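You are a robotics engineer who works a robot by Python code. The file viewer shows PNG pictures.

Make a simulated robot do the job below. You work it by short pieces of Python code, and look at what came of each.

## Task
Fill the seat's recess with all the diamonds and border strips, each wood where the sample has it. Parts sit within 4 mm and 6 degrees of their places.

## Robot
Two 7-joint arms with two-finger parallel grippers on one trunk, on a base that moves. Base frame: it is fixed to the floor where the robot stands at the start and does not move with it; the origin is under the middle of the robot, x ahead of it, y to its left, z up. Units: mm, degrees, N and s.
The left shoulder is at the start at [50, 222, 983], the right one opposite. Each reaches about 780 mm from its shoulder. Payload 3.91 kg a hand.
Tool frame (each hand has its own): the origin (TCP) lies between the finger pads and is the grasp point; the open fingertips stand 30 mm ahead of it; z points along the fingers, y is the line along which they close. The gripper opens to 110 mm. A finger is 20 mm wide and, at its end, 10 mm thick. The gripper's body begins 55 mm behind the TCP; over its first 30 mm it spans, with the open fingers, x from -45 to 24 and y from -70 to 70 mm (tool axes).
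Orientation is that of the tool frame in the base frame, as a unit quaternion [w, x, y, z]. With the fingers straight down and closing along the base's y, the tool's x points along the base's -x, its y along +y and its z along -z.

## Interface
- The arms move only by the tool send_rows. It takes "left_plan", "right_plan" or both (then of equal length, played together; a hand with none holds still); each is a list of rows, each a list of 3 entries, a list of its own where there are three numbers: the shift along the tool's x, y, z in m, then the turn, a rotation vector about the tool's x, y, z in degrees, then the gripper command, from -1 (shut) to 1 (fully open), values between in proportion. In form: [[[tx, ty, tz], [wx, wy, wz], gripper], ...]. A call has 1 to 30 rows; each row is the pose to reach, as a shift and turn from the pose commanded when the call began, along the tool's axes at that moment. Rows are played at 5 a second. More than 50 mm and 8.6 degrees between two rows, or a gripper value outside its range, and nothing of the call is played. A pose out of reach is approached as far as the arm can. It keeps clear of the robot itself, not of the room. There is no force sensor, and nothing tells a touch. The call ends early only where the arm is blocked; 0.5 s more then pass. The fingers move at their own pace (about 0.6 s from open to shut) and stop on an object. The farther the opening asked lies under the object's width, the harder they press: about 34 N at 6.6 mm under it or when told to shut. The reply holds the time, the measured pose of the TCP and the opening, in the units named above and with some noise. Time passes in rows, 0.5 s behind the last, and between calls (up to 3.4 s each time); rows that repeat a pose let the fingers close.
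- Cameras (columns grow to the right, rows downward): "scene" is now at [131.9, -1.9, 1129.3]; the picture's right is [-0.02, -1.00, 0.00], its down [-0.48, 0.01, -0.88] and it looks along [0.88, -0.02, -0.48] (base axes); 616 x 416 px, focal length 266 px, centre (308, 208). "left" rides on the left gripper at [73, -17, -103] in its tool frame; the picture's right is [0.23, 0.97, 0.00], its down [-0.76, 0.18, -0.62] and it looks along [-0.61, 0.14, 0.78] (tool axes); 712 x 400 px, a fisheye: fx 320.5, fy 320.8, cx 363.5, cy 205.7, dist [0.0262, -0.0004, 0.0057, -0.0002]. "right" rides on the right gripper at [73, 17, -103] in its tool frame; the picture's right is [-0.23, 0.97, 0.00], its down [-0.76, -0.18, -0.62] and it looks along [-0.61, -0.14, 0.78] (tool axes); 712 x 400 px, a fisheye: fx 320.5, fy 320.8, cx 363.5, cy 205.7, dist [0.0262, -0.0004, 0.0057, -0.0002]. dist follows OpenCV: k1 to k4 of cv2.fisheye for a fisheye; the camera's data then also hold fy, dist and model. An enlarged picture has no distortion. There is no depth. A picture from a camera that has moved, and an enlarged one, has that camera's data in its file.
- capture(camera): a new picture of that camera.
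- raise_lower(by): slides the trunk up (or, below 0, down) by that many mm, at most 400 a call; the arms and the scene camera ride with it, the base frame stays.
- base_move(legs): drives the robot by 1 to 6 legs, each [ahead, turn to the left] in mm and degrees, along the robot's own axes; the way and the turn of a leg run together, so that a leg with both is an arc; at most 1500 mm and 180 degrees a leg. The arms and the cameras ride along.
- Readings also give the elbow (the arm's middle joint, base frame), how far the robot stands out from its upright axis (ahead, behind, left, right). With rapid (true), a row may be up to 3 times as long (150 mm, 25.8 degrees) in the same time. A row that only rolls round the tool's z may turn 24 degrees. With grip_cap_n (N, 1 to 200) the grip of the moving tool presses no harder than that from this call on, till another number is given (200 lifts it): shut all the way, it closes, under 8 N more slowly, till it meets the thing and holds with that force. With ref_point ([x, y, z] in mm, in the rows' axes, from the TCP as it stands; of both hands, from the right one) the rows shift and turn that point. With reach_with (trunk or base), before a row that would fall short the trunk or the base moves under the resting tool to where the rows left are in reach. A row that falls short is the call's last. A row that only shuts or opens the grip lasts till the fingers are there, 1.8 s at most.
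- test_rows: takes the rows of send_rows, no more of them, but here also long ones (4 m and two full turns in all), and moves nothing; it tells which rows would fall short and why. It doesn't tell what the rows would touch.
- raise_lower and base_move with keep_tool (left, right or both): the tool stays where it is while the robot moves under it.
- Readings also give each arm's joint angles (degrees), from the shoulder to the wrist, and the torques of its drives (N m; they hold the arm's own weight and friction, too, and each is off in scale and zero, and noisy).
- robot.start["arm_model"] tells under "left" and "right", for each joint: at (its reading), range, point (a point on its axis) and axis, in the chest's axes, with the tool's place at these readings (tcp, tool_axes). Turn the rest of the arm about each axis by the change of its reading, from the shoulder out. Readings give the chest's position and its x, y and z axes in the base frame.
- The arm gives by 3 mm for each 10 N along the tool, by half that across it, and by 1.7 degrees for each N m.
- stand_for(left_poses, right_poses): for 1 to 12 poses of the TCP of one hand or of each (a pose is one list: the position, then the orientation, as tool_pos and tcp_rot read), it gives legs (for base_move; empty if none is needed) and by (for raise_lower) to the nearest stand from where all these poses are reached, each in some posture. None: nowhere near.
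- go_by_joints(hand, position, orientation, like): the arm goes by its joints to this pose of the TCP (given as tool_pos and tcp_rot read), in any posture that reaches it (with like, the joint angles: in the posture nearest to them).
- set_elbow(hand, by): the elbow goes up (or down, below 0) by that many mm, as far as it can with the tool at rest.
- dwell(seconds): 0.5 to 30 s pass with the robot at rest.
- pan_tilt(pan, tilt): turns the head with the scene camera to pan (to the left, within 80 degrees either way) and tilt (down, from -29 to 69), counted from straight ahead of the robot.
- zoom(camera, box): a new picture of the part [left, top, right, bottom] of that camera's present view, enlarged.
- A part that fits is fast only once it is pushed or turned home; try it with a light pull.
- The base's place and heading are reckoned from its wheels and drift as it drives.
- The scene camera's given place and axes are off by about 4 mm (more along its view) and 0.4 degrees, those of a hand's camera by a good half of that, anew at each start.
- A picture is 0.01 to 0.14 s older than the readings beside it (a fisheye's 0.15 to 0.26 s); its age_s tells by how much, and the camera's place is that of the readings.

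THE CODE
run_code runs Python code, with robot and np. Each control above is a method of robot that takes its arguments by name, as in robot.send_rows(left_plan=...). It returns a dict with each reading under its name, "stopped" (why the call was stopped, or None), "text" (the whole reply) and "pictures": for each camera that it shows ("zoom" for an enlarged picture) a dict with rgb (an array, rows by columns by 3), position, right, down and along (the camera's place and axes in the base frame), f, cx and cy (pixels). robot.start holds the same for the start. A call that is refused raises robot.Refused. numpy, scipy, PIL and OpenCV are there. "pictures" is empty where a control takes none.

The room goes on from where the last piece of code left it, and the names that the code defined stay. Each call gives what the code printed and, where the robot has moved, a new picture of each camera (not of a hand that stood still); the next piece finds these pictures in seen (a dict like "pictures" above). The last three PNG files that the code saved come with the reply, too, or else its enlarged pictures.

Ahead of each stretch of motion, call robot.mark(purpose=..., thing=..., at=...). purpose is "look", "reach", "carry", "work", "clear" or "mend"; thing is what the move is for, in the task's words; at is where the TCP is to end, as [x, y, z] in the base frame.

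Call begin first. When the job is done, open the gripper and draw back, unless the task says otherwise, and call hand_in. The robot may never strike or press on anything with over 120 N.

Request:
begin()

```text
The code runs in /workdir/runs/start0.
time_s: 0.0
left_tool_pos: [377.3, 146.0, 1056.5]
left_tcp_rot: [0.0, 0.0, 1.0, 0.0]
left_finger_gap: 110.0
left_joint angles: [120.4, 35.1, -78.4, 94.4, -60.3, 115.2, -111.2]
left_joint torques: [8.59, -0.71, 3.43, -2.54, -0.08, 0.1, -0.01]
left_elbow: [269.1, 377.9, 1113.6]
right_tool_pos: [357.5, -185.5, 1016.0]
right_tcp_rot: [-0.001, 0.0, 1.0, -0.001]
right_finger_gap: 110.1
right_joint angles: [113.2, 45.5, -73.8, 106.6, -62.7, 115.2, -110.2]
right_joint torques: [9.46, -1.68, 4.54, -1.4, 0.06, -0.06, 0.05]
right_elbow: [254.4, -419.5, 1075.9]
trunk travel left (down, up): [-225.0, 257.0]
robot x, y, heading: [0.1, -0.9, -0.1]
stands out: [422.0, 293.0, 444.0, 488.0]
chest position: [0.9, 1.1, 982.9]
chest axes: [[1.0, 0.0, 0.0], [0.0, 1.0, 0.0], [0.0, 0.0, 1.0]]
head pan, tilt: [-1.2, 28.9]
at 0 s; pictures: scene, right, left
```

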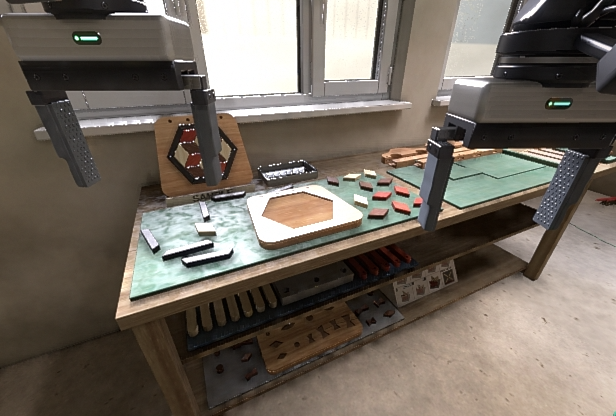

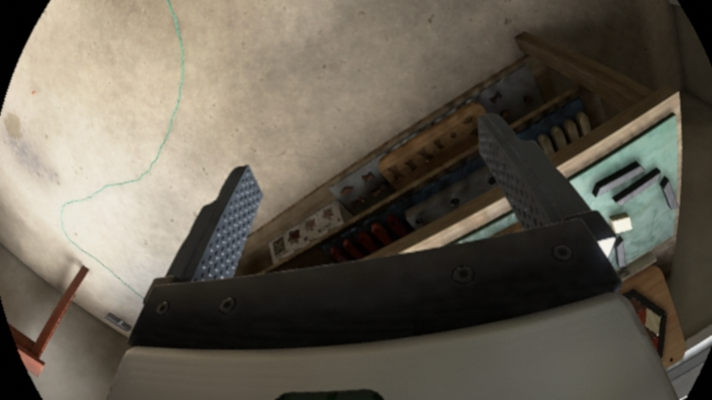

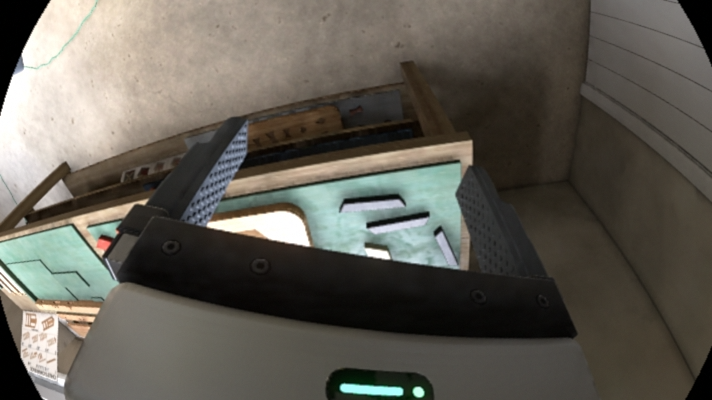

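```python
import numpy as np, cv2
from PIL import Image
print(robot.start.keys())
s=robot.start['pictures']['scene']
print({k:v for k,v in s.items() if k!='rgb'})
print(robot.start['arm_model'])
z=robot.zoom(camera='scene',box=[140,105,290,205]); Image.fromarray(z['pictures']['zoom']['rgb']).save('a.png')
print({k:v for k,v in z['pictures']['zoom'].items() if k!='rgb'}, z['pictures']['zoom']['rgb'].shape)
z=robot.zoom(camera='scene',box=[120,180,280,290]); Image.fromarray(z['pictures']['zoom']['rgb']).save('b.png')
z=robot.zoom(camera='scene',box=[240,150,430,270]); Image.fromarray(z['pictures']['zoom']['rgb']).save('c.png')
```

```text
dict_keys(['stopped', 'text', 'time_s', 'left_tool_pos', 'left_tcp_rot', 'left_finger_gap', 'left_joint angles', 'left_joint torques', 'left_elbow', 'right_tool_pos', 'right_tcp_rot', 'right_finger_gap', 'right_joint angles', 'right_joint torques', 'right_elbow', 'trunk travel left (down, up)', 'robot x, y, heading', 'stands out', 'chest position', 'chest axes', 'head pan, tilt', 'pictures', 'arm_model'])
{'position': array([ 131.9,   -1.9, 1129.3]), 'right': array([-0.0207, -0.9998,  0.    ]), 'down': array([-0.4833,  0.01  , -0.8754]), 'along': array([ 0.8752, -0.0181, -0.4834]), 'f': 265.9, 'cx': 308.0, 'cy': 208.0, 'age_s': 0.024}
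{'left': {'at': [120.42, 35.06, -78.4, 94.38, -60.34, 115.16, -111.19], 'range': [[-66.0, 170.0], [-23.0, 147.0], [-147.0, 147.0], [2.0, 144.0], [-164.0, 164.0], [-115.0, 115.0], [-172.0, 172.0]], 'point': [[50.0, 157.8, 0.0], [50.0, 222.2, 0.0], [113.0, 273.5, 37.0], [267.8, 377.1, 132.5], [312.7, 309.6, 180.7], [377.0, 144.5, 263.9], [377.0, 144.5, 208.9]], 'axis': [[0.0, -1.0, 0.0], [-0.5063, 0.0, 0.8624], [-0.7059, -0.5744, -0.4144], [0.5955, -0.1646, -0.7863], [-0.3284, 0.8434, -0.4253], [0.9318, 0.363, 0.0004], [-0.0004, 0.0, 1.0]], 'slides': [False, False, False, False, False, False, False], 'tcp': [377.1, 144.5, 73.9], 'tool_axes': [[-1.0, -0.0016, -0.0004], [-0.0016, 1.0, 0.0], [0.0004, 0.0, -1.0]]}, 'right': {'at': [113.21, 45.47, -73.81, 106.62, -62.67, 115.16, -110.25], 'range': [[-66.0, 170.0], [-23.0, 147.0], [-147.0, 147.0], [2.0, 144.0], [-164.0, 164.0], [-115.0, 115.0], [-172.0, 172.0]], 'point': [[50.0, -157.8, 0.0], [50.0, -222.2, 0.0], [107.5, -285.9, 24.7], [252.2, -420.9, 92.8], [296.4, -352.5, 140.3], [357.7, -186.1, 223.5], [357.7, -186.1, 168.5]], 'axis': [[0.0, -1.0, 0.0], [0.3942, 0.0, -0.919], [0.6445, -0.7129, 0.2764], [-0.5612, -0.1956, 0.8042], [0.3132, 0.8493, 0.4251], [-0.9383, 0.3459, 0.0002], [-0.0002, -0.0001, -1.0]], 'slides': [False, False, False, False, False, False, False], 'tcp': [357.7, -186.2, 33.5], 'tool_axes': [[-1.0, -0.0002, 0.0002], [-0.0002, 1.0, -0.0001], [-0.0002, -0.0001, -1.0]]}}
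{'position': array([ 131.9,   -1.9, 1129.3]), 'right': array([-0.0207, -0.9998,  0.    ]), 'down': array([-0.4833,  0.01  , -0.8754]), 'along': array([ 0.8752, -0.0181, -0.4834]), 'f': 1092.0, 'cx': 689.9, 'cy': 425.7, 'age_s': 0.024} (416, 616, 3)
at 0 s; pictures: a.png, b.png, c.png
```

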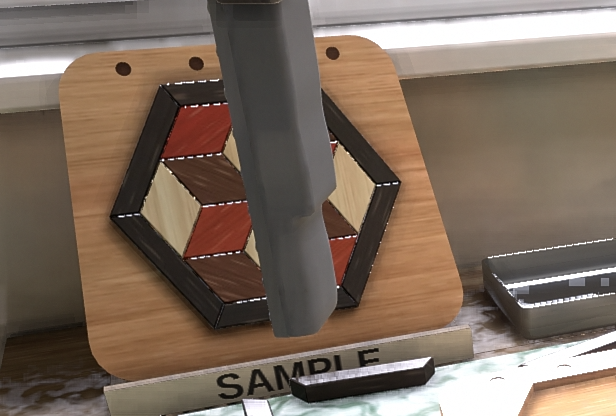

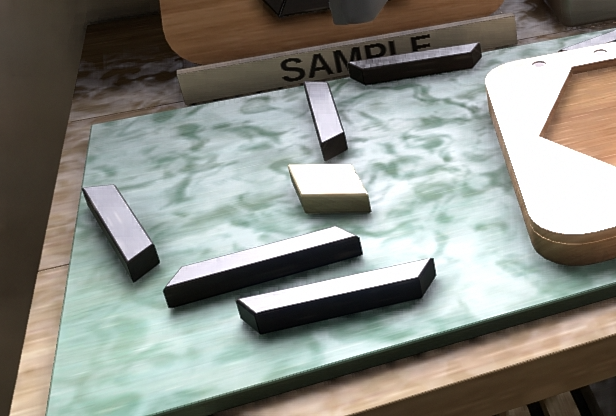

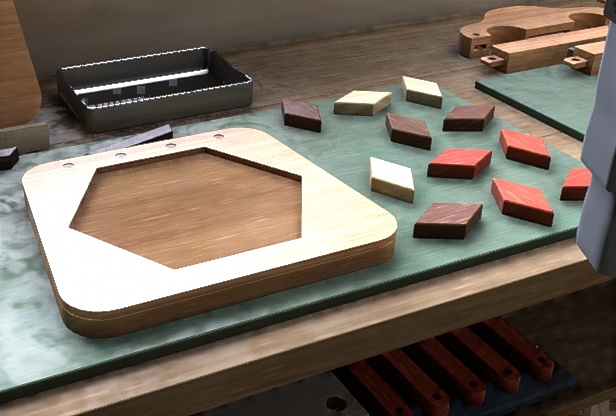

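```python
def ray(p,uv):
    u,v=uv
    if 'dist' in p and p.get('dist') is not None:
        K=np.array([[p['f'],0,p['cx']],[0,p.get('fy',p['f']),p['cy']],[0,0,1.]])
        x,y=cv2.fisheye.undistortPoints(np.array([[[u,v]]],float),K,np.array(p['dist'],float))[0,0]
    else:
        x,y=(u-p['cx'])/p['f'],(v-p['cy'])/p['f']
    d=x*np.array(p['right'])+y*np.array(p['down'])+np.array(p['along'])
    return np.array(p['position'],float),d/np.linalg.norm(d)
def onz(p,uv,z):
    o,d=ray(p,uv); return o+d*(z-o[2])/d[2]
def tri(obs):
    A=np.zeros((3,3));b=np.zeros(3);R=[]
    for p,uv in obs:
        o,d=ray(p,uv);M=np.eye(3)-np.outer(d,d);A+=M;b+=M@o;R.append((o,M))
    X=np.linalg.solve(A,b)
    return X,[round(float(np.linalg.norm(M@(X-o))),1) for o,M in R]
def proj(p,X):
    X=np.atleast_2d(np.array(X,float))-np.array(p['position'])
    c=np.stack([X@np.array(p['right']),X@np.array(p['down']),X@np.array(p['along'])],1)
    if 'dist' in p and p.get('dist') is not None:
        r=np.hypot(c[:,0],c[:,1]);th=np.arctan2(r,c[:,2]);k=p['dist']
        td=th*(1+k[0]*th**2+k[1]*th**4+k[2]*th**6+k[3]*th**8)
        return np.stack([p['f']*td*c[:,0]/r+p['cx'],p.get('fy',p['f'])*td*c[:,1]/r+p['cy']],1)
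    return np.stack([p['f']*c[:,0]/c[:,2]+p['cx'],p['f']*c[:,1]/c[:,2]+p['cy']],1)
np.set_printoptions(precision=2,suppress=True,linewidth=150)
P=robot.start['pictures']
print({k:v for k,v in P['left'].items() if k!='rgb'})
print(tri([(P['scene'],(130,300)),(P['left'],(461,161))]))
print(tri([(P['scene'],(116,318)),(P['left'],(472,139))]))
print(tri([(P['scene'],(130,300)),(P['right'],(676,114))]))
for n in ['scene','left','right']:
    Image.fromarray(P[n]['rgb']).resize((P[n]['rgb'].shape[1]*2,P[n]['rgb'].shape[0]*2),Image.LANCZOS).save(n+'.png')
```

```text
{'position': array([ 303.4,  127.8, 1159.7]), 'right': array([-0.23,  0.97, -0.  ]), 'down': array([0.76, 0.18, 0.62]), 'along': array([ 0.61,  0.14, -0.78]), 'f': 320.5, 'cx': 363.5, 'cy': 205.7, 'fy': 320.8, 'dist': array([ 0.03, -0.  ,  0.01, -0.  ]), 'model': 'fisheye', 'age_s': 0.233}
(array([525.03, 351.73, 702.39]), [2.2, 2.2])
(array([480.85, 353.23, 703.08]), [2.0, 2.0])
(array([521.12, 350.72, 710.94]), [4.2, 4.2])
at 0 s; pictures: scene.png, left.png, right.png
```

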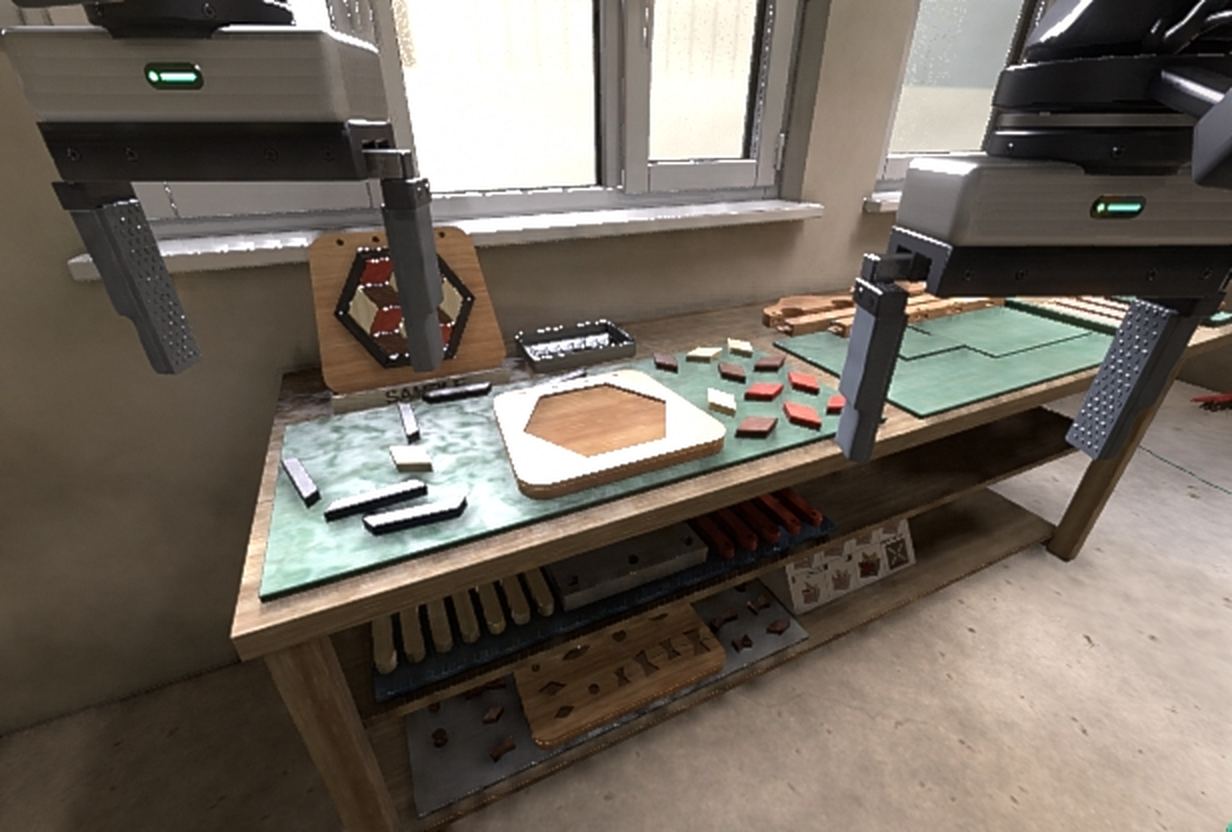

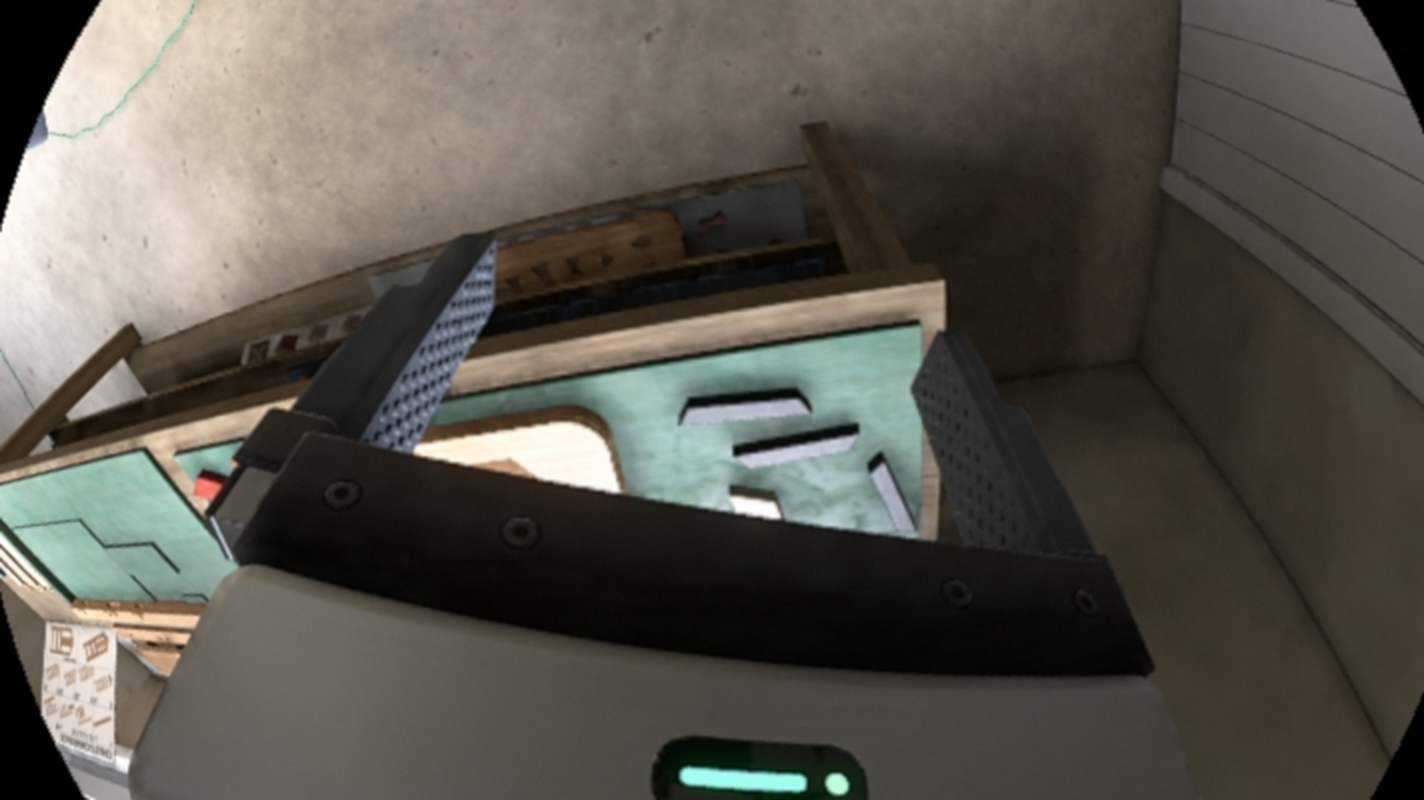

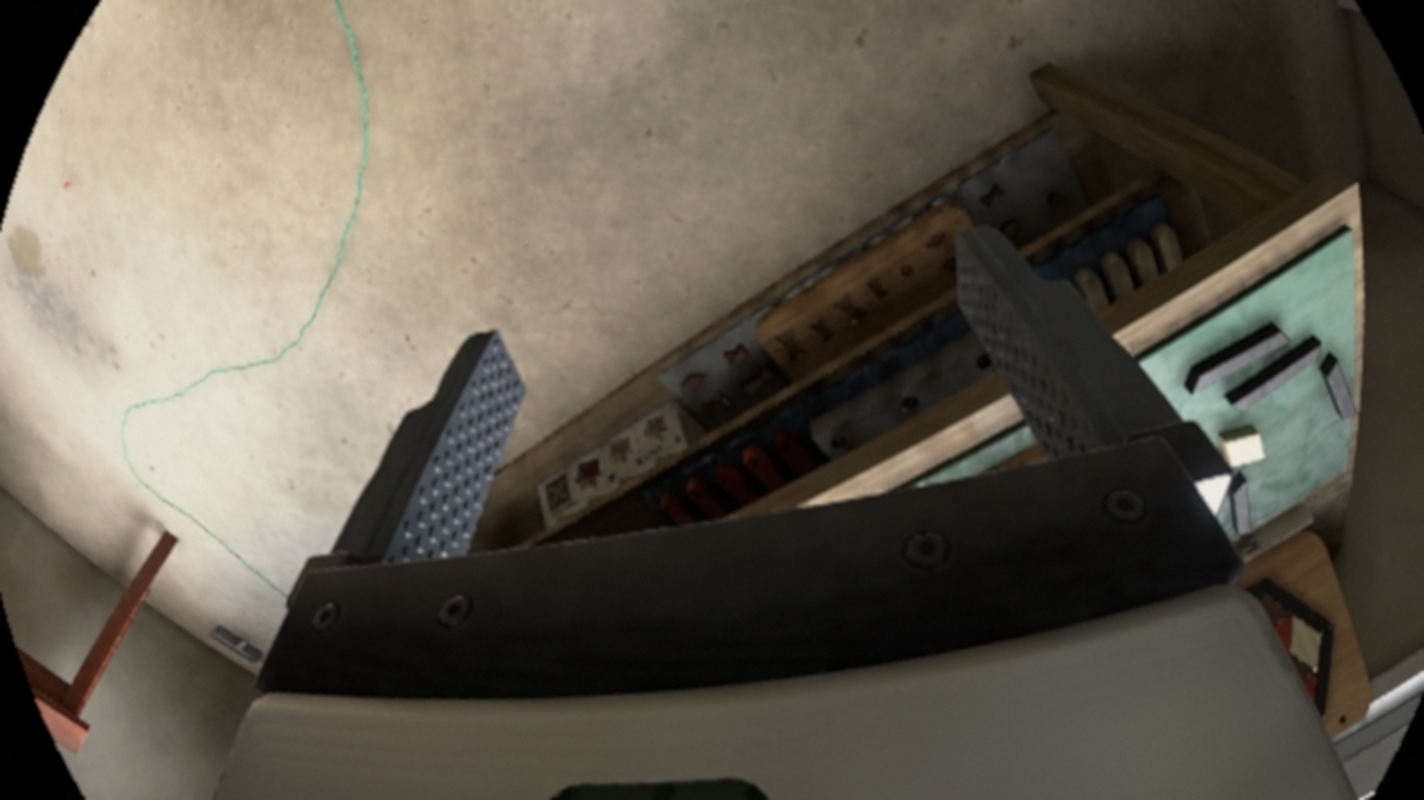

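```python
S=P['scene']
pts={'benchFL':(231,636),'benchF2':(1000,420),'benchF3':(830,457),'matFL':(262,598),'matBL':(286,426),'mat edge R':(820,437),'seatFL':(528,488),'seatFR':(725,435),'seatBL':(495,398),'seatBR':(640,371),'stripL':(300,476),'strip2':(375,496),'strip3':(415,509),'strip4':(407,420),'strip5':(458,388),'strip6':(555,379),'d0':(411,455),'dfarR':(740,345),'dR':(838,402),'dnear':(756,424),'sample bottom':(420,395),'tray':(575,360)}
for k,(u,v) in pts.items(): print(k,onz(S,(u/2,v/2),705))
for k,(u,v) in {'legFL':(815,123),'legFR':(130,326)}.items(): print(k,onz(P['left'],(u/2,v/2),0))
```

```text
benchFL [478.27 354.31 705.  ]
benchF2 [ 873.68 -642.66  705.  ]
benchF3 [ 770.87 -325.12  705.  ]
matFL [524.   350.79 705.  ]
matBL [877.99 509.52 705.  ]
mat edge R [ 826.69 -330.57  705.  ]
seatFL [705.13 102.92 705.  ]
seatFR [ 835.68 -185.47  705.  ]
seatBL [969.96 193.57 705.  ]
seatBR [1080.54  -68.31  705.  ]
stripL [738.99 418.72 705.  ]
strip2 [691.95 299.2  705.  ]
strip3 [664.21 239.11 705.  ]
strip4 [893.67 322.74 705.  ]
strip5 [1011.72  268.24  705.  ]
strip6 [1046.99   94.4   705.  ]
d0 [788.76 283.27 705.  ]
dfarR [1214.16 -294.27  705.  ]
dR [ 942.32 -403.5   705.  ]
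dnear [ 868.86 -242.14  705.  ]
sample bottom [984.52 328.96 705.  ]
tray [1138.04   60.93  705.  ]
legFL [524.04 341.69   0.  ]
legFR [ 1289.67 -1359.41     0.  ]
at 0 s; pictures: none, as the robot has not moved
```

```python
robot.mark(purpose='look',thing='floor and bench front before driving',at=[377,146,1056])
r=robot.pan_tilt(pan=0,tilt=66)
print(r['text'])
```

```text
time_s: 1.4
left_tool_pos: [377.3, 146.0, 1056.5]
left_tcp_rot: [0.0, 0.0, 1.0, 0.0]
left_finger_gap: 110.0
left_joint angles: [120.4, 35.1, -78.4, 94.4, -60.3, 115.2, -111.2]
left_joint torques: [8.76, -0.76, 3.48, -2.69, -0.09, 0.01, 0.04]
left_elbow: [269.6, 376.7, 1114.3]
right_tool_pos: [357.5, -185.5, 1016.0]
right_tcp_rot: [-0.001, 0.0, 1.0, -0.001]
right_finger_gap: 110.1
right_joint angles: [113.2, 45.5, -73.8, 106.6, -62.7, 115.2, -110.3]
right_joint torques: [9.58, -1.7, 4.68, -1.33, 0.03, -0.05, 0.06]
right_elbow: [254.4, -419.5, 1075.9]
trunk travel left (down, up): [-225.0, 257.0]
robot x, y, heading: [0.1, -0.9, -0.1]
stands out: [422.0, 293.0, 444.0, 488.0]
chest position: [0.9, 1.1, 982.9]
chest axes: [[1.0, 0.0, 0.0], [0.0, 1.0, 0.0], [0.0, 0.0, 1.0]]
head pan, tilt: [-0.1, 66.0]
at 1 s; pictures: scene
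```

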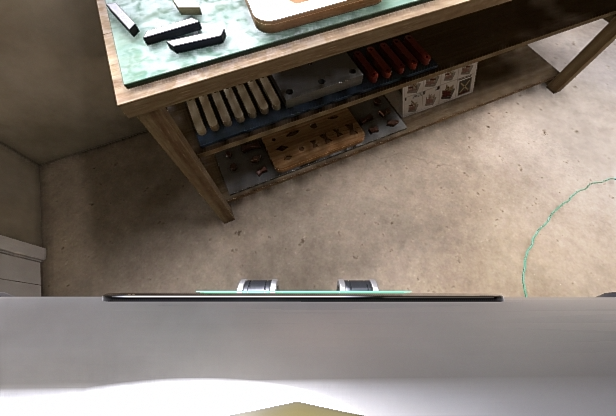

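```python
S2=seen['scene']; print({k:v for k,v in S2.items() if k!='rgb'})
z=robot.zoom(camera='scene',box=[200,240,420,330]); Image.fromarray(z['pictures']['zoom']['rgb']).save('a.png')
for zz in [0,100,200,300]: print(onz(S2,(258,280),zz),onz(S2,(358,280),zz))
from scipy.spatial.transform import Rotation as Rot
def quat(R):
    q=Rot.from_matrix(R).as_quat(); return [q[3],q[0],q[1],q[2]]
def Rq(q): return Rot.from_quat([q[1],q[2],q[3],q[0]]).as_matrix()
def Rz(a): return Rot.from_euler('z',a,degrees=True).as_matrix()
R0=np.diag([-1.,1,-1])
def pose(p,yaw): return list(map(float,p))+list(map(float,quat(Rz(yaw)@R0)))
print(robot.stand_for(left_poses=[pose([735,410,740],23),pose([1000,265,740],23),pose([1035,94,740],23),pose([880,10,750],23)],right_poses=[pose([1195,-290,740],23),pose([930,-400,740],23),pose([880,10,750],23)])['text'])
for k,(u,v) in {'legFL':(226,223),'legFL2':(234,218),'legFR':(552,93),'benchFL':(117,105),'matFL':(125,86),'benchF':(616,0)}.items(): print(k,onz(S2,(u,v),0),onz(S2,(u,v),705))
```

```text
{'position': array([  99.9,   -0.1, 1078.4]), 'right': array([-0., -1.,  0.]), 'down': array([-0.91,  0.  , -0.41]), 'along': array([ 0.41, -0.  , -0.91]), 'f': 265.9, 'cx': 308.0, 'cy': 208.0, 'age_s': 0.025}
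[268.68 197.78   0.  ] [ 268.05 -198.45    0.  ]
[253.03 179.43 100.  ] [ 252.46 -180.06  100.  ]
[237.38 161.08 200.  ] [ 236.86 -161.66  200.  ]
[221.73 142.73 300.  ] [ 221.27 -143.27  300.  ]
legs: None
by: None
legFL [510.14 354.5    0.  ] [241.95 122.68 705.  ]
legFL2 [533.41 322.45   0.  ] [250.   111.59 705.  ]
legFR [ 1271.25 -1344.23     0.  ] [ 505.48 -465.51  705.  ]
benchFL [1187.67 1023.5     0.  ] [476.54 354.33 705.  ]
matFL [1328.04 1019.69    0.  ] [525.15 353.01 705.  ]
benchF [ 2130.21 -2103.39     0.  ] [ 802.9  -728.37  705.  ]
at 1 s; pictures: scene, a.png
```

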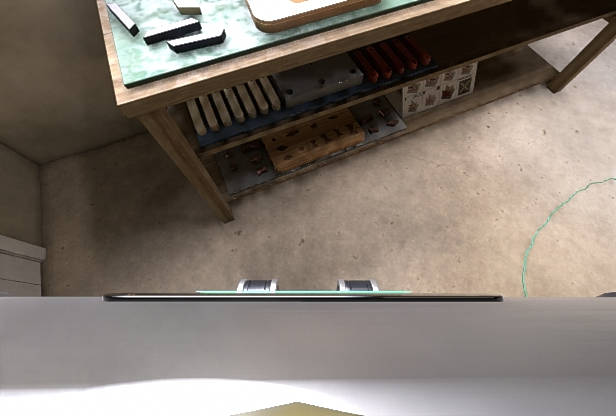

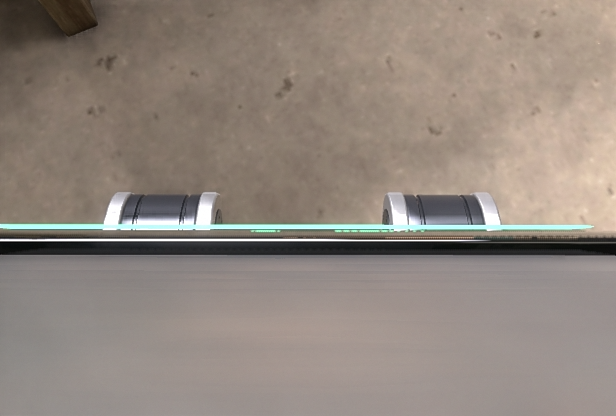

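```python
A0=np.radians(22.5)
def uv2b(u,v,z): return np.array([u*np.cos(A0)-v*np.sin(A0),u*np.sin(A0)+v*np.cos(A0),z])
def endpose(legs,x=0,y=0,h=0):
    for d,t in legs:
        t=np.radians(t)
        if abs(t)<1e-6: x+=d*np.cos(h);y+=d*np.sin(h)
        else:
            Rr=d/t; x+=Rr*(np.sin(h+t)-np.sin(h)); y+=-Rr*(np.cos(h+t)-np.cos(h)); h+=t
    return round(x*np.cos(A0)+y*np.sin(A0)),round(-x*np.sin(A0)+y*np.cos(A0)),round(np.degrees(h)-22.5,1)
for L,Rr in [([(790,-320)],[]),([(790,-320)],[(790,-320)]),([(1030,-140)],[]),([],[(1000,-730)]),([(1000,-314)],[]),([(1030,-140),(790,-320)],[]),([],[(1000,-730),(790,-320)]),([(1030,-140),(843,104),(790,-320)],[(790,-320),(1000,-730)])]:
    kw={}
    if L: kw['left_poses']=[pose(uv2b(u,v,740),22.5) for u,v in L]
    if Rr: kw['right_poses']=[pose(uv2b(u,v,740),22.5) for u,v in Rr]
    r=robot.stand_for(**kw)
    print(L,Rr,r.get('legs'),r.get('by'),endpose(r['legs']) if r.get('legs') else None)
```

```text
[(790, -320)] [] [[0.0, -11.3], [382.4, 0.0], [0.0, 11.3]] 0.0 (318, -213, np.float64(-22.5))
[(790, -320)] [(790, -320)] [[0.0, -18.4], [474.3, 0.0], [0.0, 33.4]] 0.0 (359, -311, np.float64(-7.5))
[(1030, -140)] [] [[0.0, -18.4], [474.3, 0.0], [0.0, -11.6]] 0.0 (359, -311, np.float64(-52.5))
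[] [(1000, -730)] [[0.0, -29.7], [604.7, 0.0], [0.0, 89.7]] 0.0 (371, -478, np.float64(37.5))
[(1000, -314)] [] [[0.0, -18.4], [474.3, 0.0], [0.0, -11.6]] 0.0 (359, -311, np.float64(-52.5))
[(1030, -140), (790, -320)] [] [[0.0, -18.4], [474.3, 0.0], [0.0, -11.6]] 0.0 (359, -311, np.float64(-52.5))
[] [(1000, -730), (790, -320)] [[0.0, -29.7], [604.7, 0.0], [0.0, 89.7]] 0.0 (371, -478, np.float64(37.5))
[(1030, -140), (843, 104), (790, -320)] [(790, -320), (1000, -730)] None None None
at 1 s; pictures: scene
```

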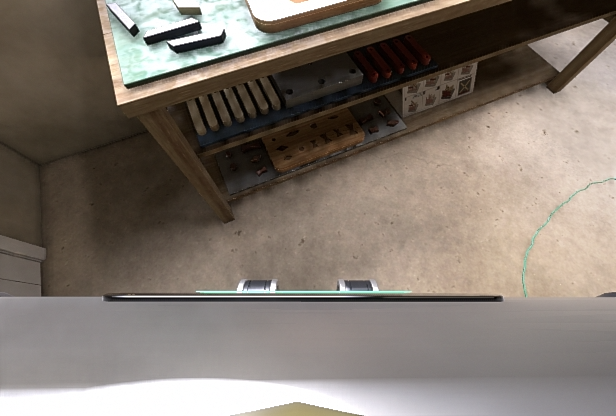

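```python
from scipy.optimize import least_squares
AM=robot.start['arm_model']
def fk(hand,q,full=False):
    m=AM[hand]; R=np.eye(3); t=np.zeros(3); pts=[]
    for i in range(7):
        a=np.array(m['axis'][i]);a=a/np.linalg.norm(a);p=np.array(m['point'][i])
        pts.append(R@p+t)
        Ri=Rot.from_rotvec(a*np.radians(q[i]-m['at'][i])).as_matrix()
        t=R@(p-Ri@p)+t; R=R@Ri
    T=R@np.array(m['tcp'])+t; RR=R@np.array(m['tool_axes']).T
    return (T,RR,pts) if full else (T,RR)
def ik(hand,p,R,q0=None,w=0.02):
    m=AM[hand]; rg=np.array(m['range']); mid=rg.mean(1); half=(rg[:,1]-rg[:,0])/2
    if q0 is None: q0=np.array([60,40,-60,80,-40,70,-60.])
    def f(q):
        T,RR=fk(hand,q)
        return np.r_[T-p,Rot.from_matrix(RR@R.T).as_rotvec()*200,w*50*((q-mid)/half)**3]
    r=least_squares(f,np.clip(q0,rg[:,0]+1,rg[:,1]-1),bounds=(rg[:,0],rg[:,1]))
    return r.x,np.linalg.norm(r.fun[:6])
def tochest(u,v,z,st,dz=0):
    d=np.array([u-st[0],v-st[1],z-983-dz]); return Rz(-st[2])@d
T1={'stripL':(830,98),'strip3':(697,-33),'strip5':(1020,-138),'strip6':(990,-308),'seatN':(700,-317),'seatNL':(745,-230),'seatF':(885,-317),'seatFR':(840,-405)}
T2={'dfarR':(990,-720),'dR':(705,-722),'dnear':(700,-548),'dfarL':(985,-500),'seatN':(720,-317),'seatF':(860,-317),'seatL':(790,-250)}
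for hand,T,st in [('left',T1,(350,-310,-22.5)),('left',T1,(350,-350,-25)),('right',T2,(350,-310,15)),('right',T2,(350,-350,20))]:
    print(hand,st)
    for k,(u,v) in T.items():
        q,e=ik(hand,tochest(u,v,745,st),R0)
        print('  ',k,q.round(0),round(e,1),fk(hand,q,True)[2][3].round(0))
```

```text
left (350, -310, -22.5)
   stripL [  46.  104.  -65.  104.  -90.   71. -172.] 28.7 [ 17. 515.  44.]
   strip3 [  33.  117.  -59.  140.  -93.   58. -149.] 0.0 [ -5. 496. 105.]
   strip5 [  85.   48.  -92.   55.  -90.   84. -172.] 3.5 [264. 429. -18.]
   strip6 [  87.   28.  -96.   52.  -87.   83. -156.] 0.0 [321. 345. -14.]
   seatN [  92.   42. -103.  127.  -96.   80.  -95.] 0.0 [283. 408.   4.]
   seatNL [  86.   63.  -96.  129.  -98.   83. -114.] 0.0 [202. 479. -13.]
   seatF [  90.   40.  -99.   88.  -90.   81. -132.] 0.0 [292. 396.  -3.]
   seatFR [  91.   26. -101.   85.  -88.   80. -121.] 0.0 [327. 333.   2.]
left (350, -350, -25)
   stripL [  35.  112.  -65.  105.  -90.   60. -172.] 52.1 [  2. 505.  82.]
   strip3 [  46.  125.  -76.  137.  -90.   56. -165.] 0.0 [-56. 478. 111.]
   strip5 [  87.   59.  -96.   63.  -90.   81. -172.] 15.7 [222. 466. -10.]
   strip6 [  88.   40.  -96.   62.  -88.   83. -158.] 0.0 [290. 398. -12.]
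   seatN [  89.   55. -100.  135.  -99.   83. -100.] 0.0 [236. 456.  -8.]
   seatNL [  77.   76.  -87.  134.  -99.   85. -122.] 0.0 [137. 507. -19.]
   seatF [  89.   51.  -98.   95.  -91.   82. -136.] 0.0 [253. 441.  -6.]
   seatFR [  91.   37. -100.   95.  -90.   80. -122.] 0.0 [299. 387.   1.]
right (350, -310, 15)
   dfarR [  94.   63. -108.   61.  -90.   74. -172.] 51.8 [ 203. -478.    4.]
   dR [  65.  113.  -83.  120.  -90.   72. -172.] 1.7 [ -37. -504.   43.]
   dnear [  38.   89.  -50.  137.  -99.   82. -132.] 0.0 [  72. -520.   -7.]
   dfarL [  87.   42.  -95.   58.  -88.   83. -164.] 0.0 [ 284. -407.  -14.]
   seatN [  93.   36. -103.  119.  -93.   79.  -97.] 0.0 [ 303. -381.    9.]
   seatF [  91.   32. -100.   87.  -89.   80. -124.] 0.0 [ 314. -361.    1.]
   seatL [  92.   22. -102.   94.  -89.   79. -108.] 0.0 [ 332. -318.    8.]
right (350, -350, 20)
   dfarR [  97.   69. -111.   69.  -90.   75. -172.] 45.2 [ 174. -493.    8.]
   dR [  49.  120.  -75.  127.  -87.   61. -171.] 0.0 [ -47. -490.   90.]
   dnear [  38.   89.  -51.  141. -100.   83. -128.] 0.0 [  72. -520.   -7.]
   dfarL [  87.   47.  -95.   65.  -89.   83. -162.] 0.0 [ 267. -426.  -12.]
   seatN [  93.   34. -103.  118.  -93.   79.  -97.] 0.0 [ 307. -374.    9.]
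   seatF [  91.   32. -100.   88.  -89.   80. -125.] 0.0 [ 312. -365.    0.]
   seatL [  92.   22. -102.   93.  -88.   79. -110.] 0.0 [ 333. -316.    7.]
at 1 s; pictures: none, as the robot has not moved
```

```python
robot.mark(purpose='reach',thing='stand at the bench, before the seat and the border strips',at=[819,-6,1056])
r=robot.base_move(legs=[[237,-38],[237,38]])
print(r['text'])
r=robot.pan_tilt(pan=24,tilt=42)
print(r['text'])
```

```text
time_s: 5.5
left_tool_pos: [820.3, -19.5, 1057.8]
left_tcp_rot: [0.0, 0.012, 1.0, 0.001]
left_finger_gap: 110.0
left_joint angles: [120.3, 35.1, -78.3, 94.4, -60.4, 115.2, -111.2]
left_joint torques: [8.75, -1.34, 3.52, -2.6, -0.15, 0.11, 0.12]
left_elbow: [715.5, 213.9, 1115.4]
right_tool_pos: [792.3, -350.3, 1016.5]
right_tcp_rot: [0.0, 0.012, 1.0, 0.0]
right_finger_gap: 110.1
right_joint angles: [113.2, 45.3, -73.8, 106.5, -62.7, 115.2, -110.3]
right_joint torques: [9.71, -1.02, 4.48, -1.24, -0.01, -0.09, 0.06]
right_elbow: [682.7, -580.4, 1076.8]
trunk travel left (down, up): [-225.0, 257.0]
robot x, y, heading: [439.5, -156.4, -1.3]
stands out: [422.0, 293.0, 444.0, 488.0]
chest position: [438.9, -155.4, 982.7]
chest axes: [[0.9997, -0.0243, 0.0003], [0.0243, 0.9997, 0.0001], [-0.0003, -0.0001, 1.0]]
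head pan, tilt: [-0.1, 66.0]
time_s: 6.8
left_tool_pos: [819.0, -19.6, 1056.3]
left_tcp_rot: [0.0, 0.012, 1.0, 0.001]
left_finger_gap: 110.0
left_joint angles: [120.3, 35.1, -78.3, 94.4, -60.4, 115.2, -111.2]
left_joint torques: [8.79, -1.1, 3.55, -2.03, -0.11, 0.11, 0.1]
left_elbow: [715.5, 213.9, 1115.4]
right_tool_pos: [792.6, -349.4, 1016.6]
right_tcp_rot: [0.0, 0.012, 1.0, 0.0]
right_finger_gap: 110.1
right_joint angles: [113.2, 45.4, -73.8, 106.5, -62.7, 115.2, -110.3]
right_joint torques: [9.34, -1.47, 5.01, -1.23, 0.05, -0.03, 0.05]
right_elbow: [680.3, -579.6, 1078.0]
trunk travel left (down, up): [-225.0, 257.0]
robot x, y, heading: [439.9, -156.4, -1.3]
stands out: [422.0, 293.0, 444.0, 488.0]
chest position: [439.0, -155.8, 982.8]
chest axes: [[0.9997, -0.0238, 0.0], [0.0238, 0.9997, 0.0], [0.0, 0.0, 1.0]]
head pan, tilt: [24.1, 42.0]
at 7 s; pictures: scene, right, left
```

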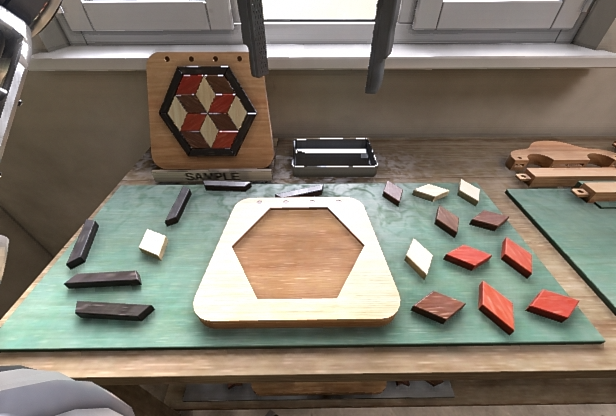

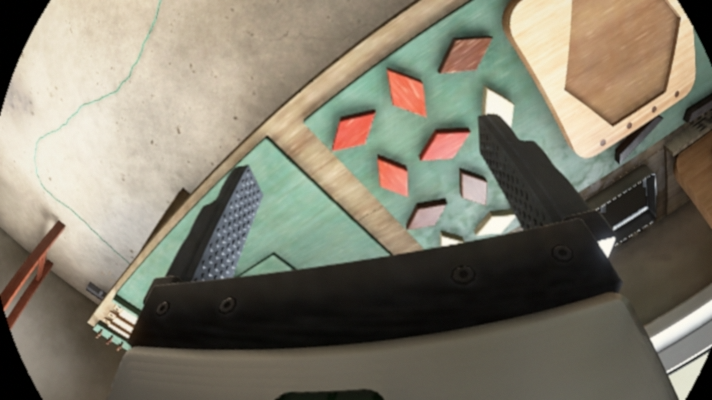

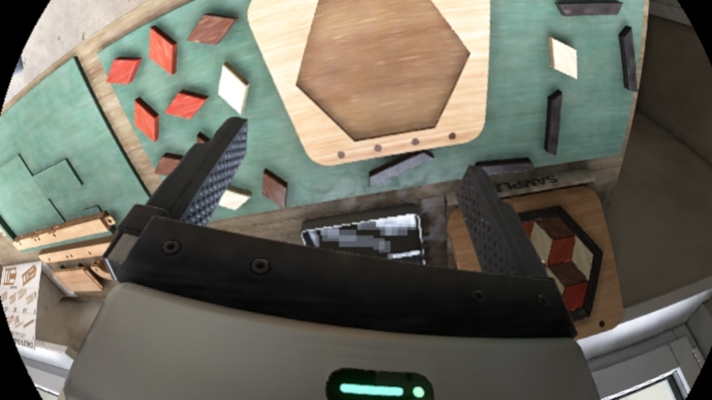

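```python
V1={k:dict(v) for k,v in seen.items()}
def zoom(cam,box,name=None):
    z=robot.zoom(camera=cam,box=[float(b) for b in box])['pictures']['zoom']
    if name: Image.fromarray(z['rgb']).save(name)
    return z
zs=zoom('scene',[110,45,310,185],'a.png'); print({k:v for k,v in zs.items() if k!='rgb'},zs['rgb'].shape)
zq=zoom('scene',[190,180,410,335],'b.png')
zl=zoom('left',[240,0,500,190],'c.png'); print({k:v for k,v in zl.items() if k!='rgb'},zl['rgb'].shape)
print({k:v for k,v in V1['left'].items() if k!='rgb'})
```

```text
{'position': array([ 557.2, -123.9, 1109. ]), 'right': array([ 0.39, -0.92,  0.  ]), 'down': array([-0.62, -0.26, -0.74]), 'along': array([ 0.69,  0.29, -0.67]), 'f': 790.1, 'cx': 599.2, 'cy': 484.3, 'age_s': 0.046} (416, 616, 3)
{'position': array([ 747. ,  -34.4, 1160. ]), 'right': array([-0.21,  0.98, -0.  ]), 'down': array([0.76, 0.16, 0.62]), 'along': array([ 0.61,  0.13, -0.78]), 'f': 718.8, 'cx': 335.8, 'cy': 656.8, 'age_s': 0.255} (712, 712, 3)
{'position': array([ 747. ,  -34.4, 1160. ]), 'right': array([-0.21,  0.98, -0.  ]), 'down': array([0.76, 0.16, 0.62]), 'along': array([ 0.61,  0.13, -0.78]), 'f': 320.5, 'cx': 363.5, 'cy': 205.7, 'fy': 320.8, 'dist': array([ 0.03, -0.  ,  0.01, -0.  ]), 'model': 'fisheye', 'age_s': 0.255}
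at 7 s; pictures: a.png, b.png, c.png
```

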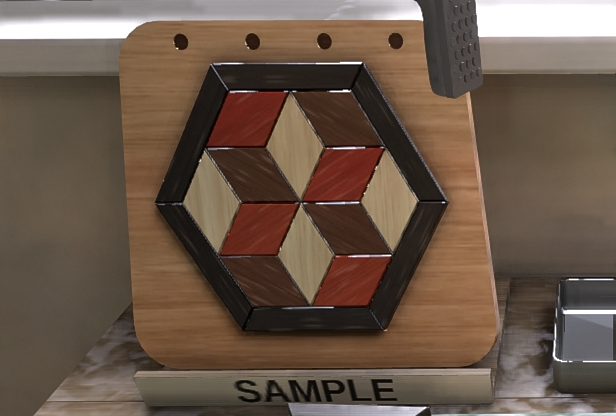

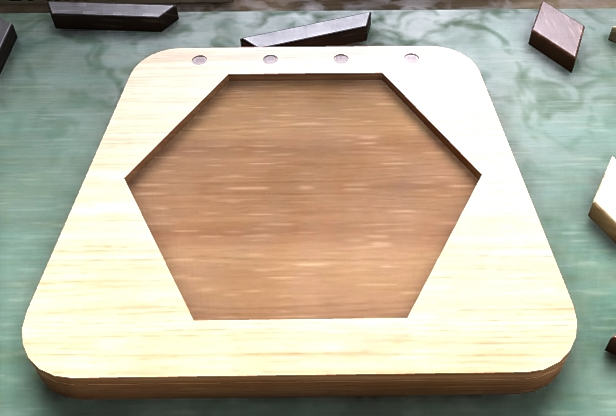

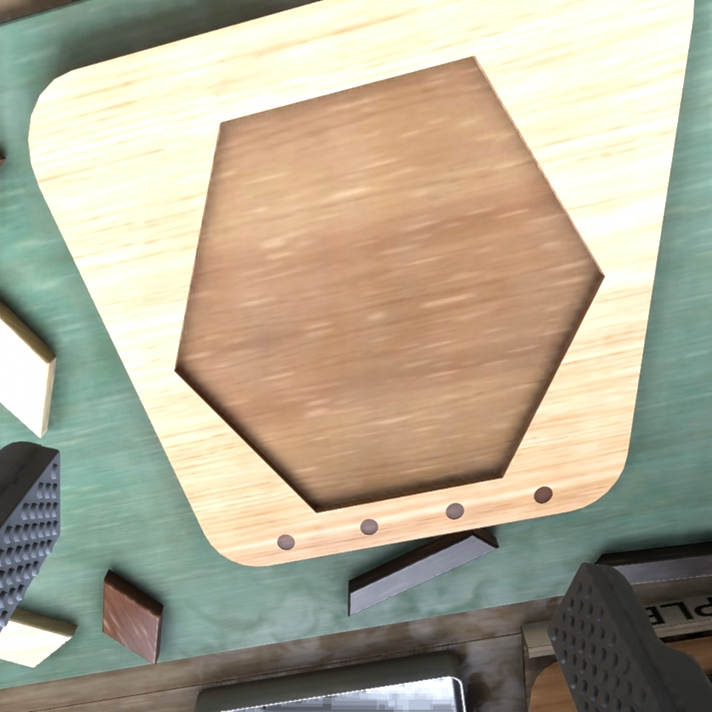

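```python
np.set_printoptions(precision=4,suppress=True,linewidth=150)
for i in range(4):
    r=robot.capture(camera='left'); p=r['pictures']['left']
    print(list(r.keys()) if i==0 else '',r['text'][:200] if i==0 else '', p['position'],p['right'],p['down'],p['along'],p['age_s'],p['rgb'].mean())
print(p['dist'])
r=robot.test_rows(left_plan=[[[0,0,0.05],[0,0,0],1]]); print(r)
```

```text
['stopped', 'text', 'taken', 'pictures'] taken [ 747.   -34.4 1160. ] [-0.2066  0.9785 -0.001 ] [0.7647 0.1622 0.6236] [ 0.6103  0.128  -0.7817] 0.255 108.1955383895131
  [ 747.   -34.4 1160. ] [-0.2066  0.9785 -0.001 ] [0.7647 0.1622 0.6236] [ 0.6103  0.128  -0.7817] 0.255 104.12676732209738
  [ 747.   -34.4 1160. ] [-0.2066  0.9785 -0.001 ] [0.7647 0.1622 0.6236] [ 0.6103  0.128  -0.7817] 0.255 104.4089922752809
  [ 747.   -34.4 1160. ] [-0.2066  0.9785 -0.001 ] [0.7647 0.1622 0.6236] [ 0.6103  0.128  -0.7817] 0.255 108.93918539325843
[ 0.0262 -0.0004  0.0057 -0.0002]
{'stopped': None, 'text': 'every row is in reach', 'every row is in reach': '', 'pictures': {}}
at 7 s; pictures: scene
```

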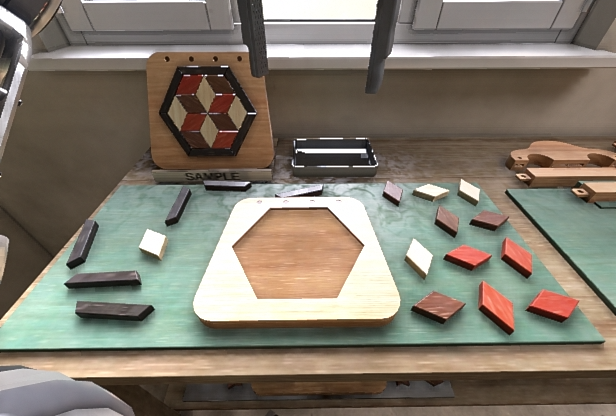

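```python
np.set_printoptions(precision=2,suppress=True,linewidth=150)
a=[(229,74),(383,73),(481,175),(408,317),(193,319),(125,179)]
b=[(504,477),(316,512),(175,371),(220,123),(476,57),(604,276)]
H=[]
for x,y in zip(a,b):
    X,e=tri([(zq,x),(zl,y)]);H.append(X);print(X,e)
H=np.array(H);print(H.mean(0),[np.linalg.norm(H[i]-H[i-1]).round(1) for i in range(6)])
z1=zoom('scene',[60,255,165,326],'a.png')
z2=zoom('scene',[400,265,520,345],'b.png')
z3=zoom('scene',[150,150,260,224],'c.png')
```

```text
[916.61 111.9  729.58] [1.2, 1.2]
[965.59  -0.72 729.39] [1.4, 1.4]
[894.43 -98.21 727.23] [1.6, 1.6]
[772.57 -84.93 728.05] [1.7, 1.7]
[723.31  28.49 728.53] [2.3, 2.3]
[795.79 125.83 727.72] [2.2, 2.2]
[844.72  13.73 728.42] [np.float64(121.6), np.float64(122.8), np.float64(120.7), np.float64(122.6), np.float64(123.7), np.float64(121.4)]
at 7 s; pictures: a.png, b.png, c.png
```

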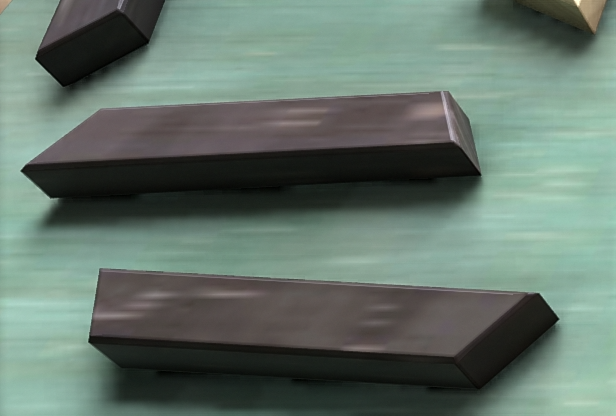

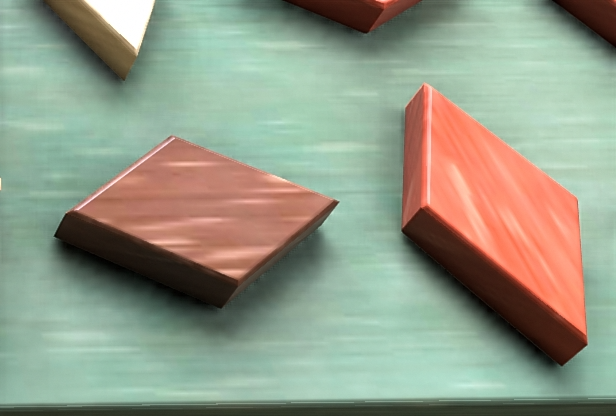

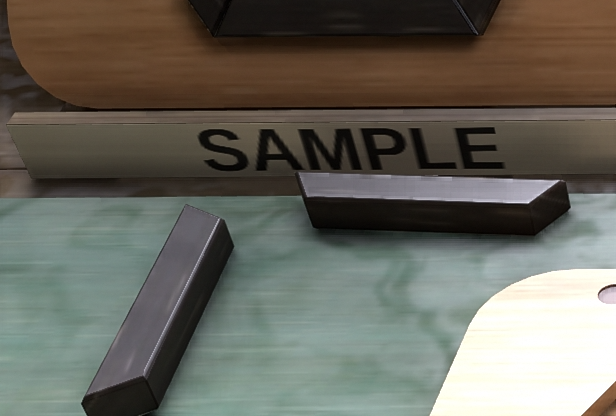

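```python
z4=zoom('left',[520,0,660,110],'a.png')
z5=zoom('right',[370,20,520,130],'b.png')
z6=zoom('left',[340,120,600,220],'c.png')
for z in (z4,z5,z6): print({k:v for k,v in z.items() if k!='rgb'},z['rgb'].shape)
```

```text
{'position': array([ 747. ,  -34.4, 1160. ]), 'right': array([-0.21,  0.98, -0.  ]), 'down': array([0.76, 0.16, 0.62]), 'along': array([ 0.61,  0.13, -0.78]), 'f': 707.3, 'cx': -384.8, 'cy': 853.3, 'age_s': 0.255} (712, 712, 3)
{'position': array([ 719.6, -331.1, 1119.3]), 'right': array([ 0.25,  0.97, -0.  ]), 'down': array([ 0.76, -0.19,  0.62]), 'along': array([ 0.6 , -0.16, -0.78]), 'f': 1238.3, 'cx': -25.6, 'cy': 941.5, 'age_s': 0.199} (712, 712, 3)
{'position': array([ 747. ,  -34.4, 1160. ]), 'right': array([-0.21,  0.98, -0.  ]), 'down': array([0.76, 0.16, 0.62]), 'along': array([ 0.61,  0.13, -0.78]), 'f': 719.2, 'cx': 53.9, 'cy': 455.8, 'age_s': 0.255} (712, 712, 3)
at 7 s; pictures: a.png, b.png, c.png
```

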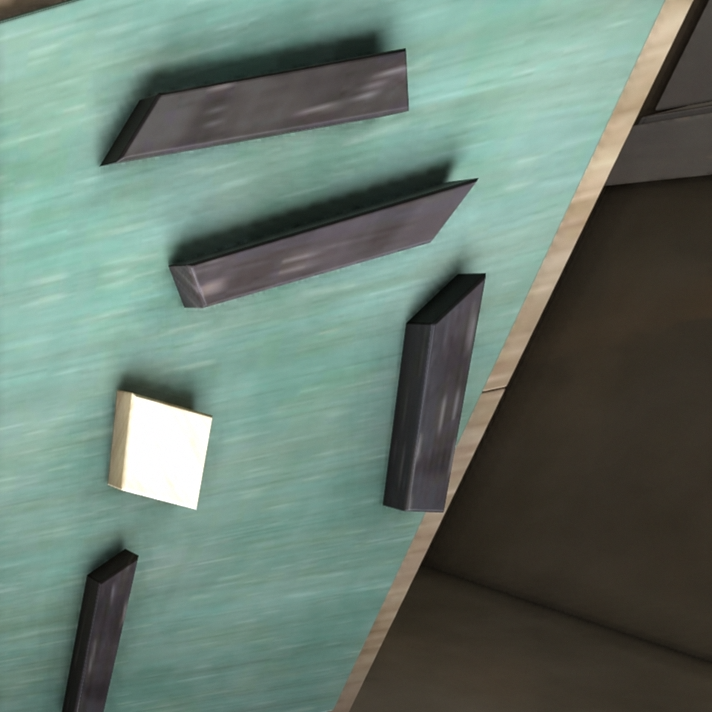

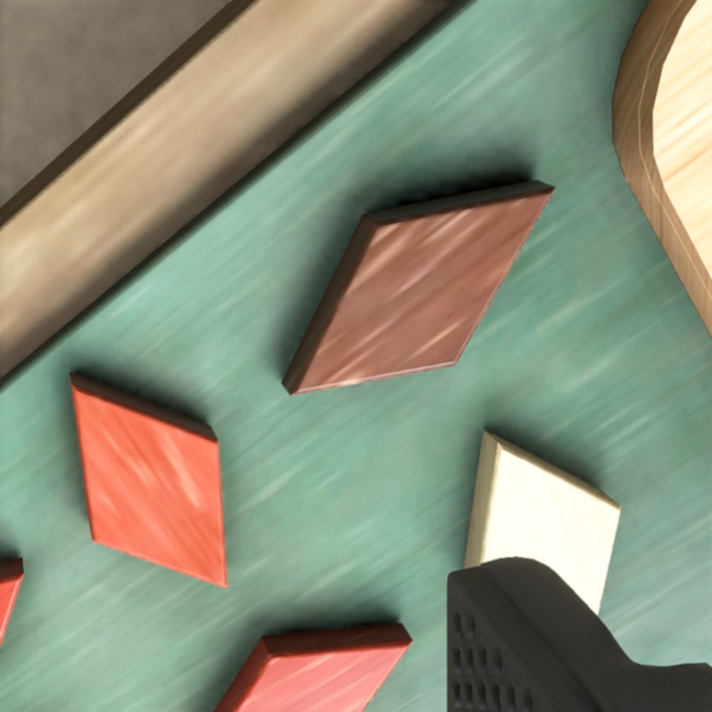

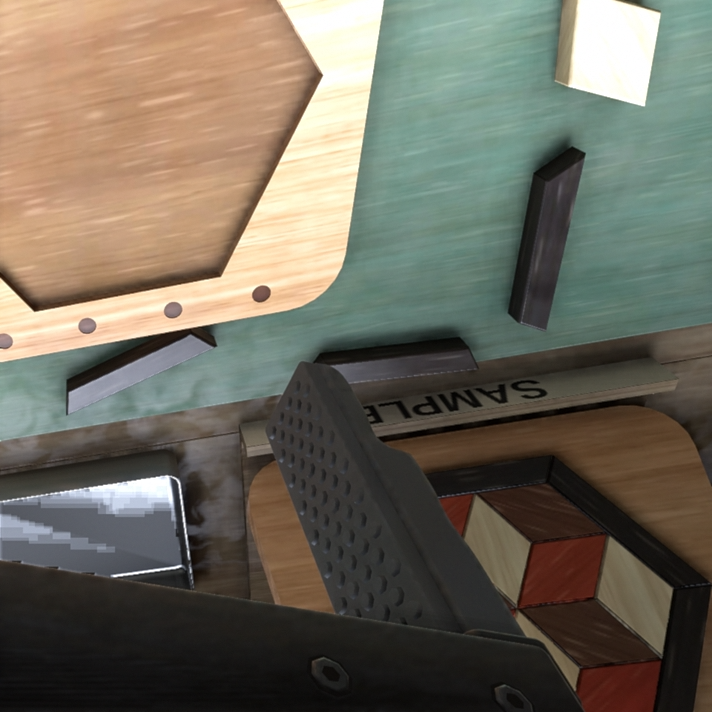

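```python
def T(pa,a,pb,b):
    out=[]
    for x,y in zip(a,b):
        X,e=tri([(pa,x),(pb,y)]);out.append(X);print(X,e)
    return np.array(out)
X=T(z1,[(100,269),(89,339),(457,357),(540,294),(478,388),(559,319)],z4,[(409,109),(406,50),(157,95),(119,160),(139,101),(101,165)])
print([np.linalg.norm(X[i]-X[(i+1)%4]).round(1) for i in range(4)])
X=T(z2,[(173,136),(339,202),(237,281),(68,212),(221,307),(55,236)],z5,[(458,363),(292,394),(376,225),(554,187),(365,214),(538,181)])
print([np.linalg.norm(X[i]-X[(i+1)%4]).round(1) for i in range(4)])
z7=zoom('scene',[335,195,385,255],'a.png')
z8=zoom('scene',[350,280,410,335],'b.png')
z9=zoom('scene',[185,90,245,135],'c.png')
```

```text
[614.65 291.82 719.01] [2.6, 2.6]
[600.45 275.45 718.8 ] [2.6, 2.6]
[633.68 181.66 720.5 ] [3.1, 3.1]
[655.   178.71 718.01] [2.0, 2.0]
[632.81 183.04 703.79] [3.0, 3.0]
[655.14 178.57 704.22] [2.4, 2.4]
[np.float64(21.7), np.float64(99.5), np.float64(21.7), np.float64(120.1)]
[ 843.5  -219.39  730.3 ] [2.4, 2.4]
[ 840.64 -266.79  728.58] [2.3, 2.3]
[ 802.56 -239.76  728.52] [1.7, 1.7]
[ 805.23 -192.85  729.22] [1.7, 1.7]
[ 801.6  -239.67  714.89] [2.1, 2.1]
[ 805.39 -192.47  715.02] [2.2, 2.2]
[np.float64(47.5), np.float64(46.7), np.float64(47.0), np.float64(46.6)]
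at 7 s; pictures: a.png, b.png, c.png
```

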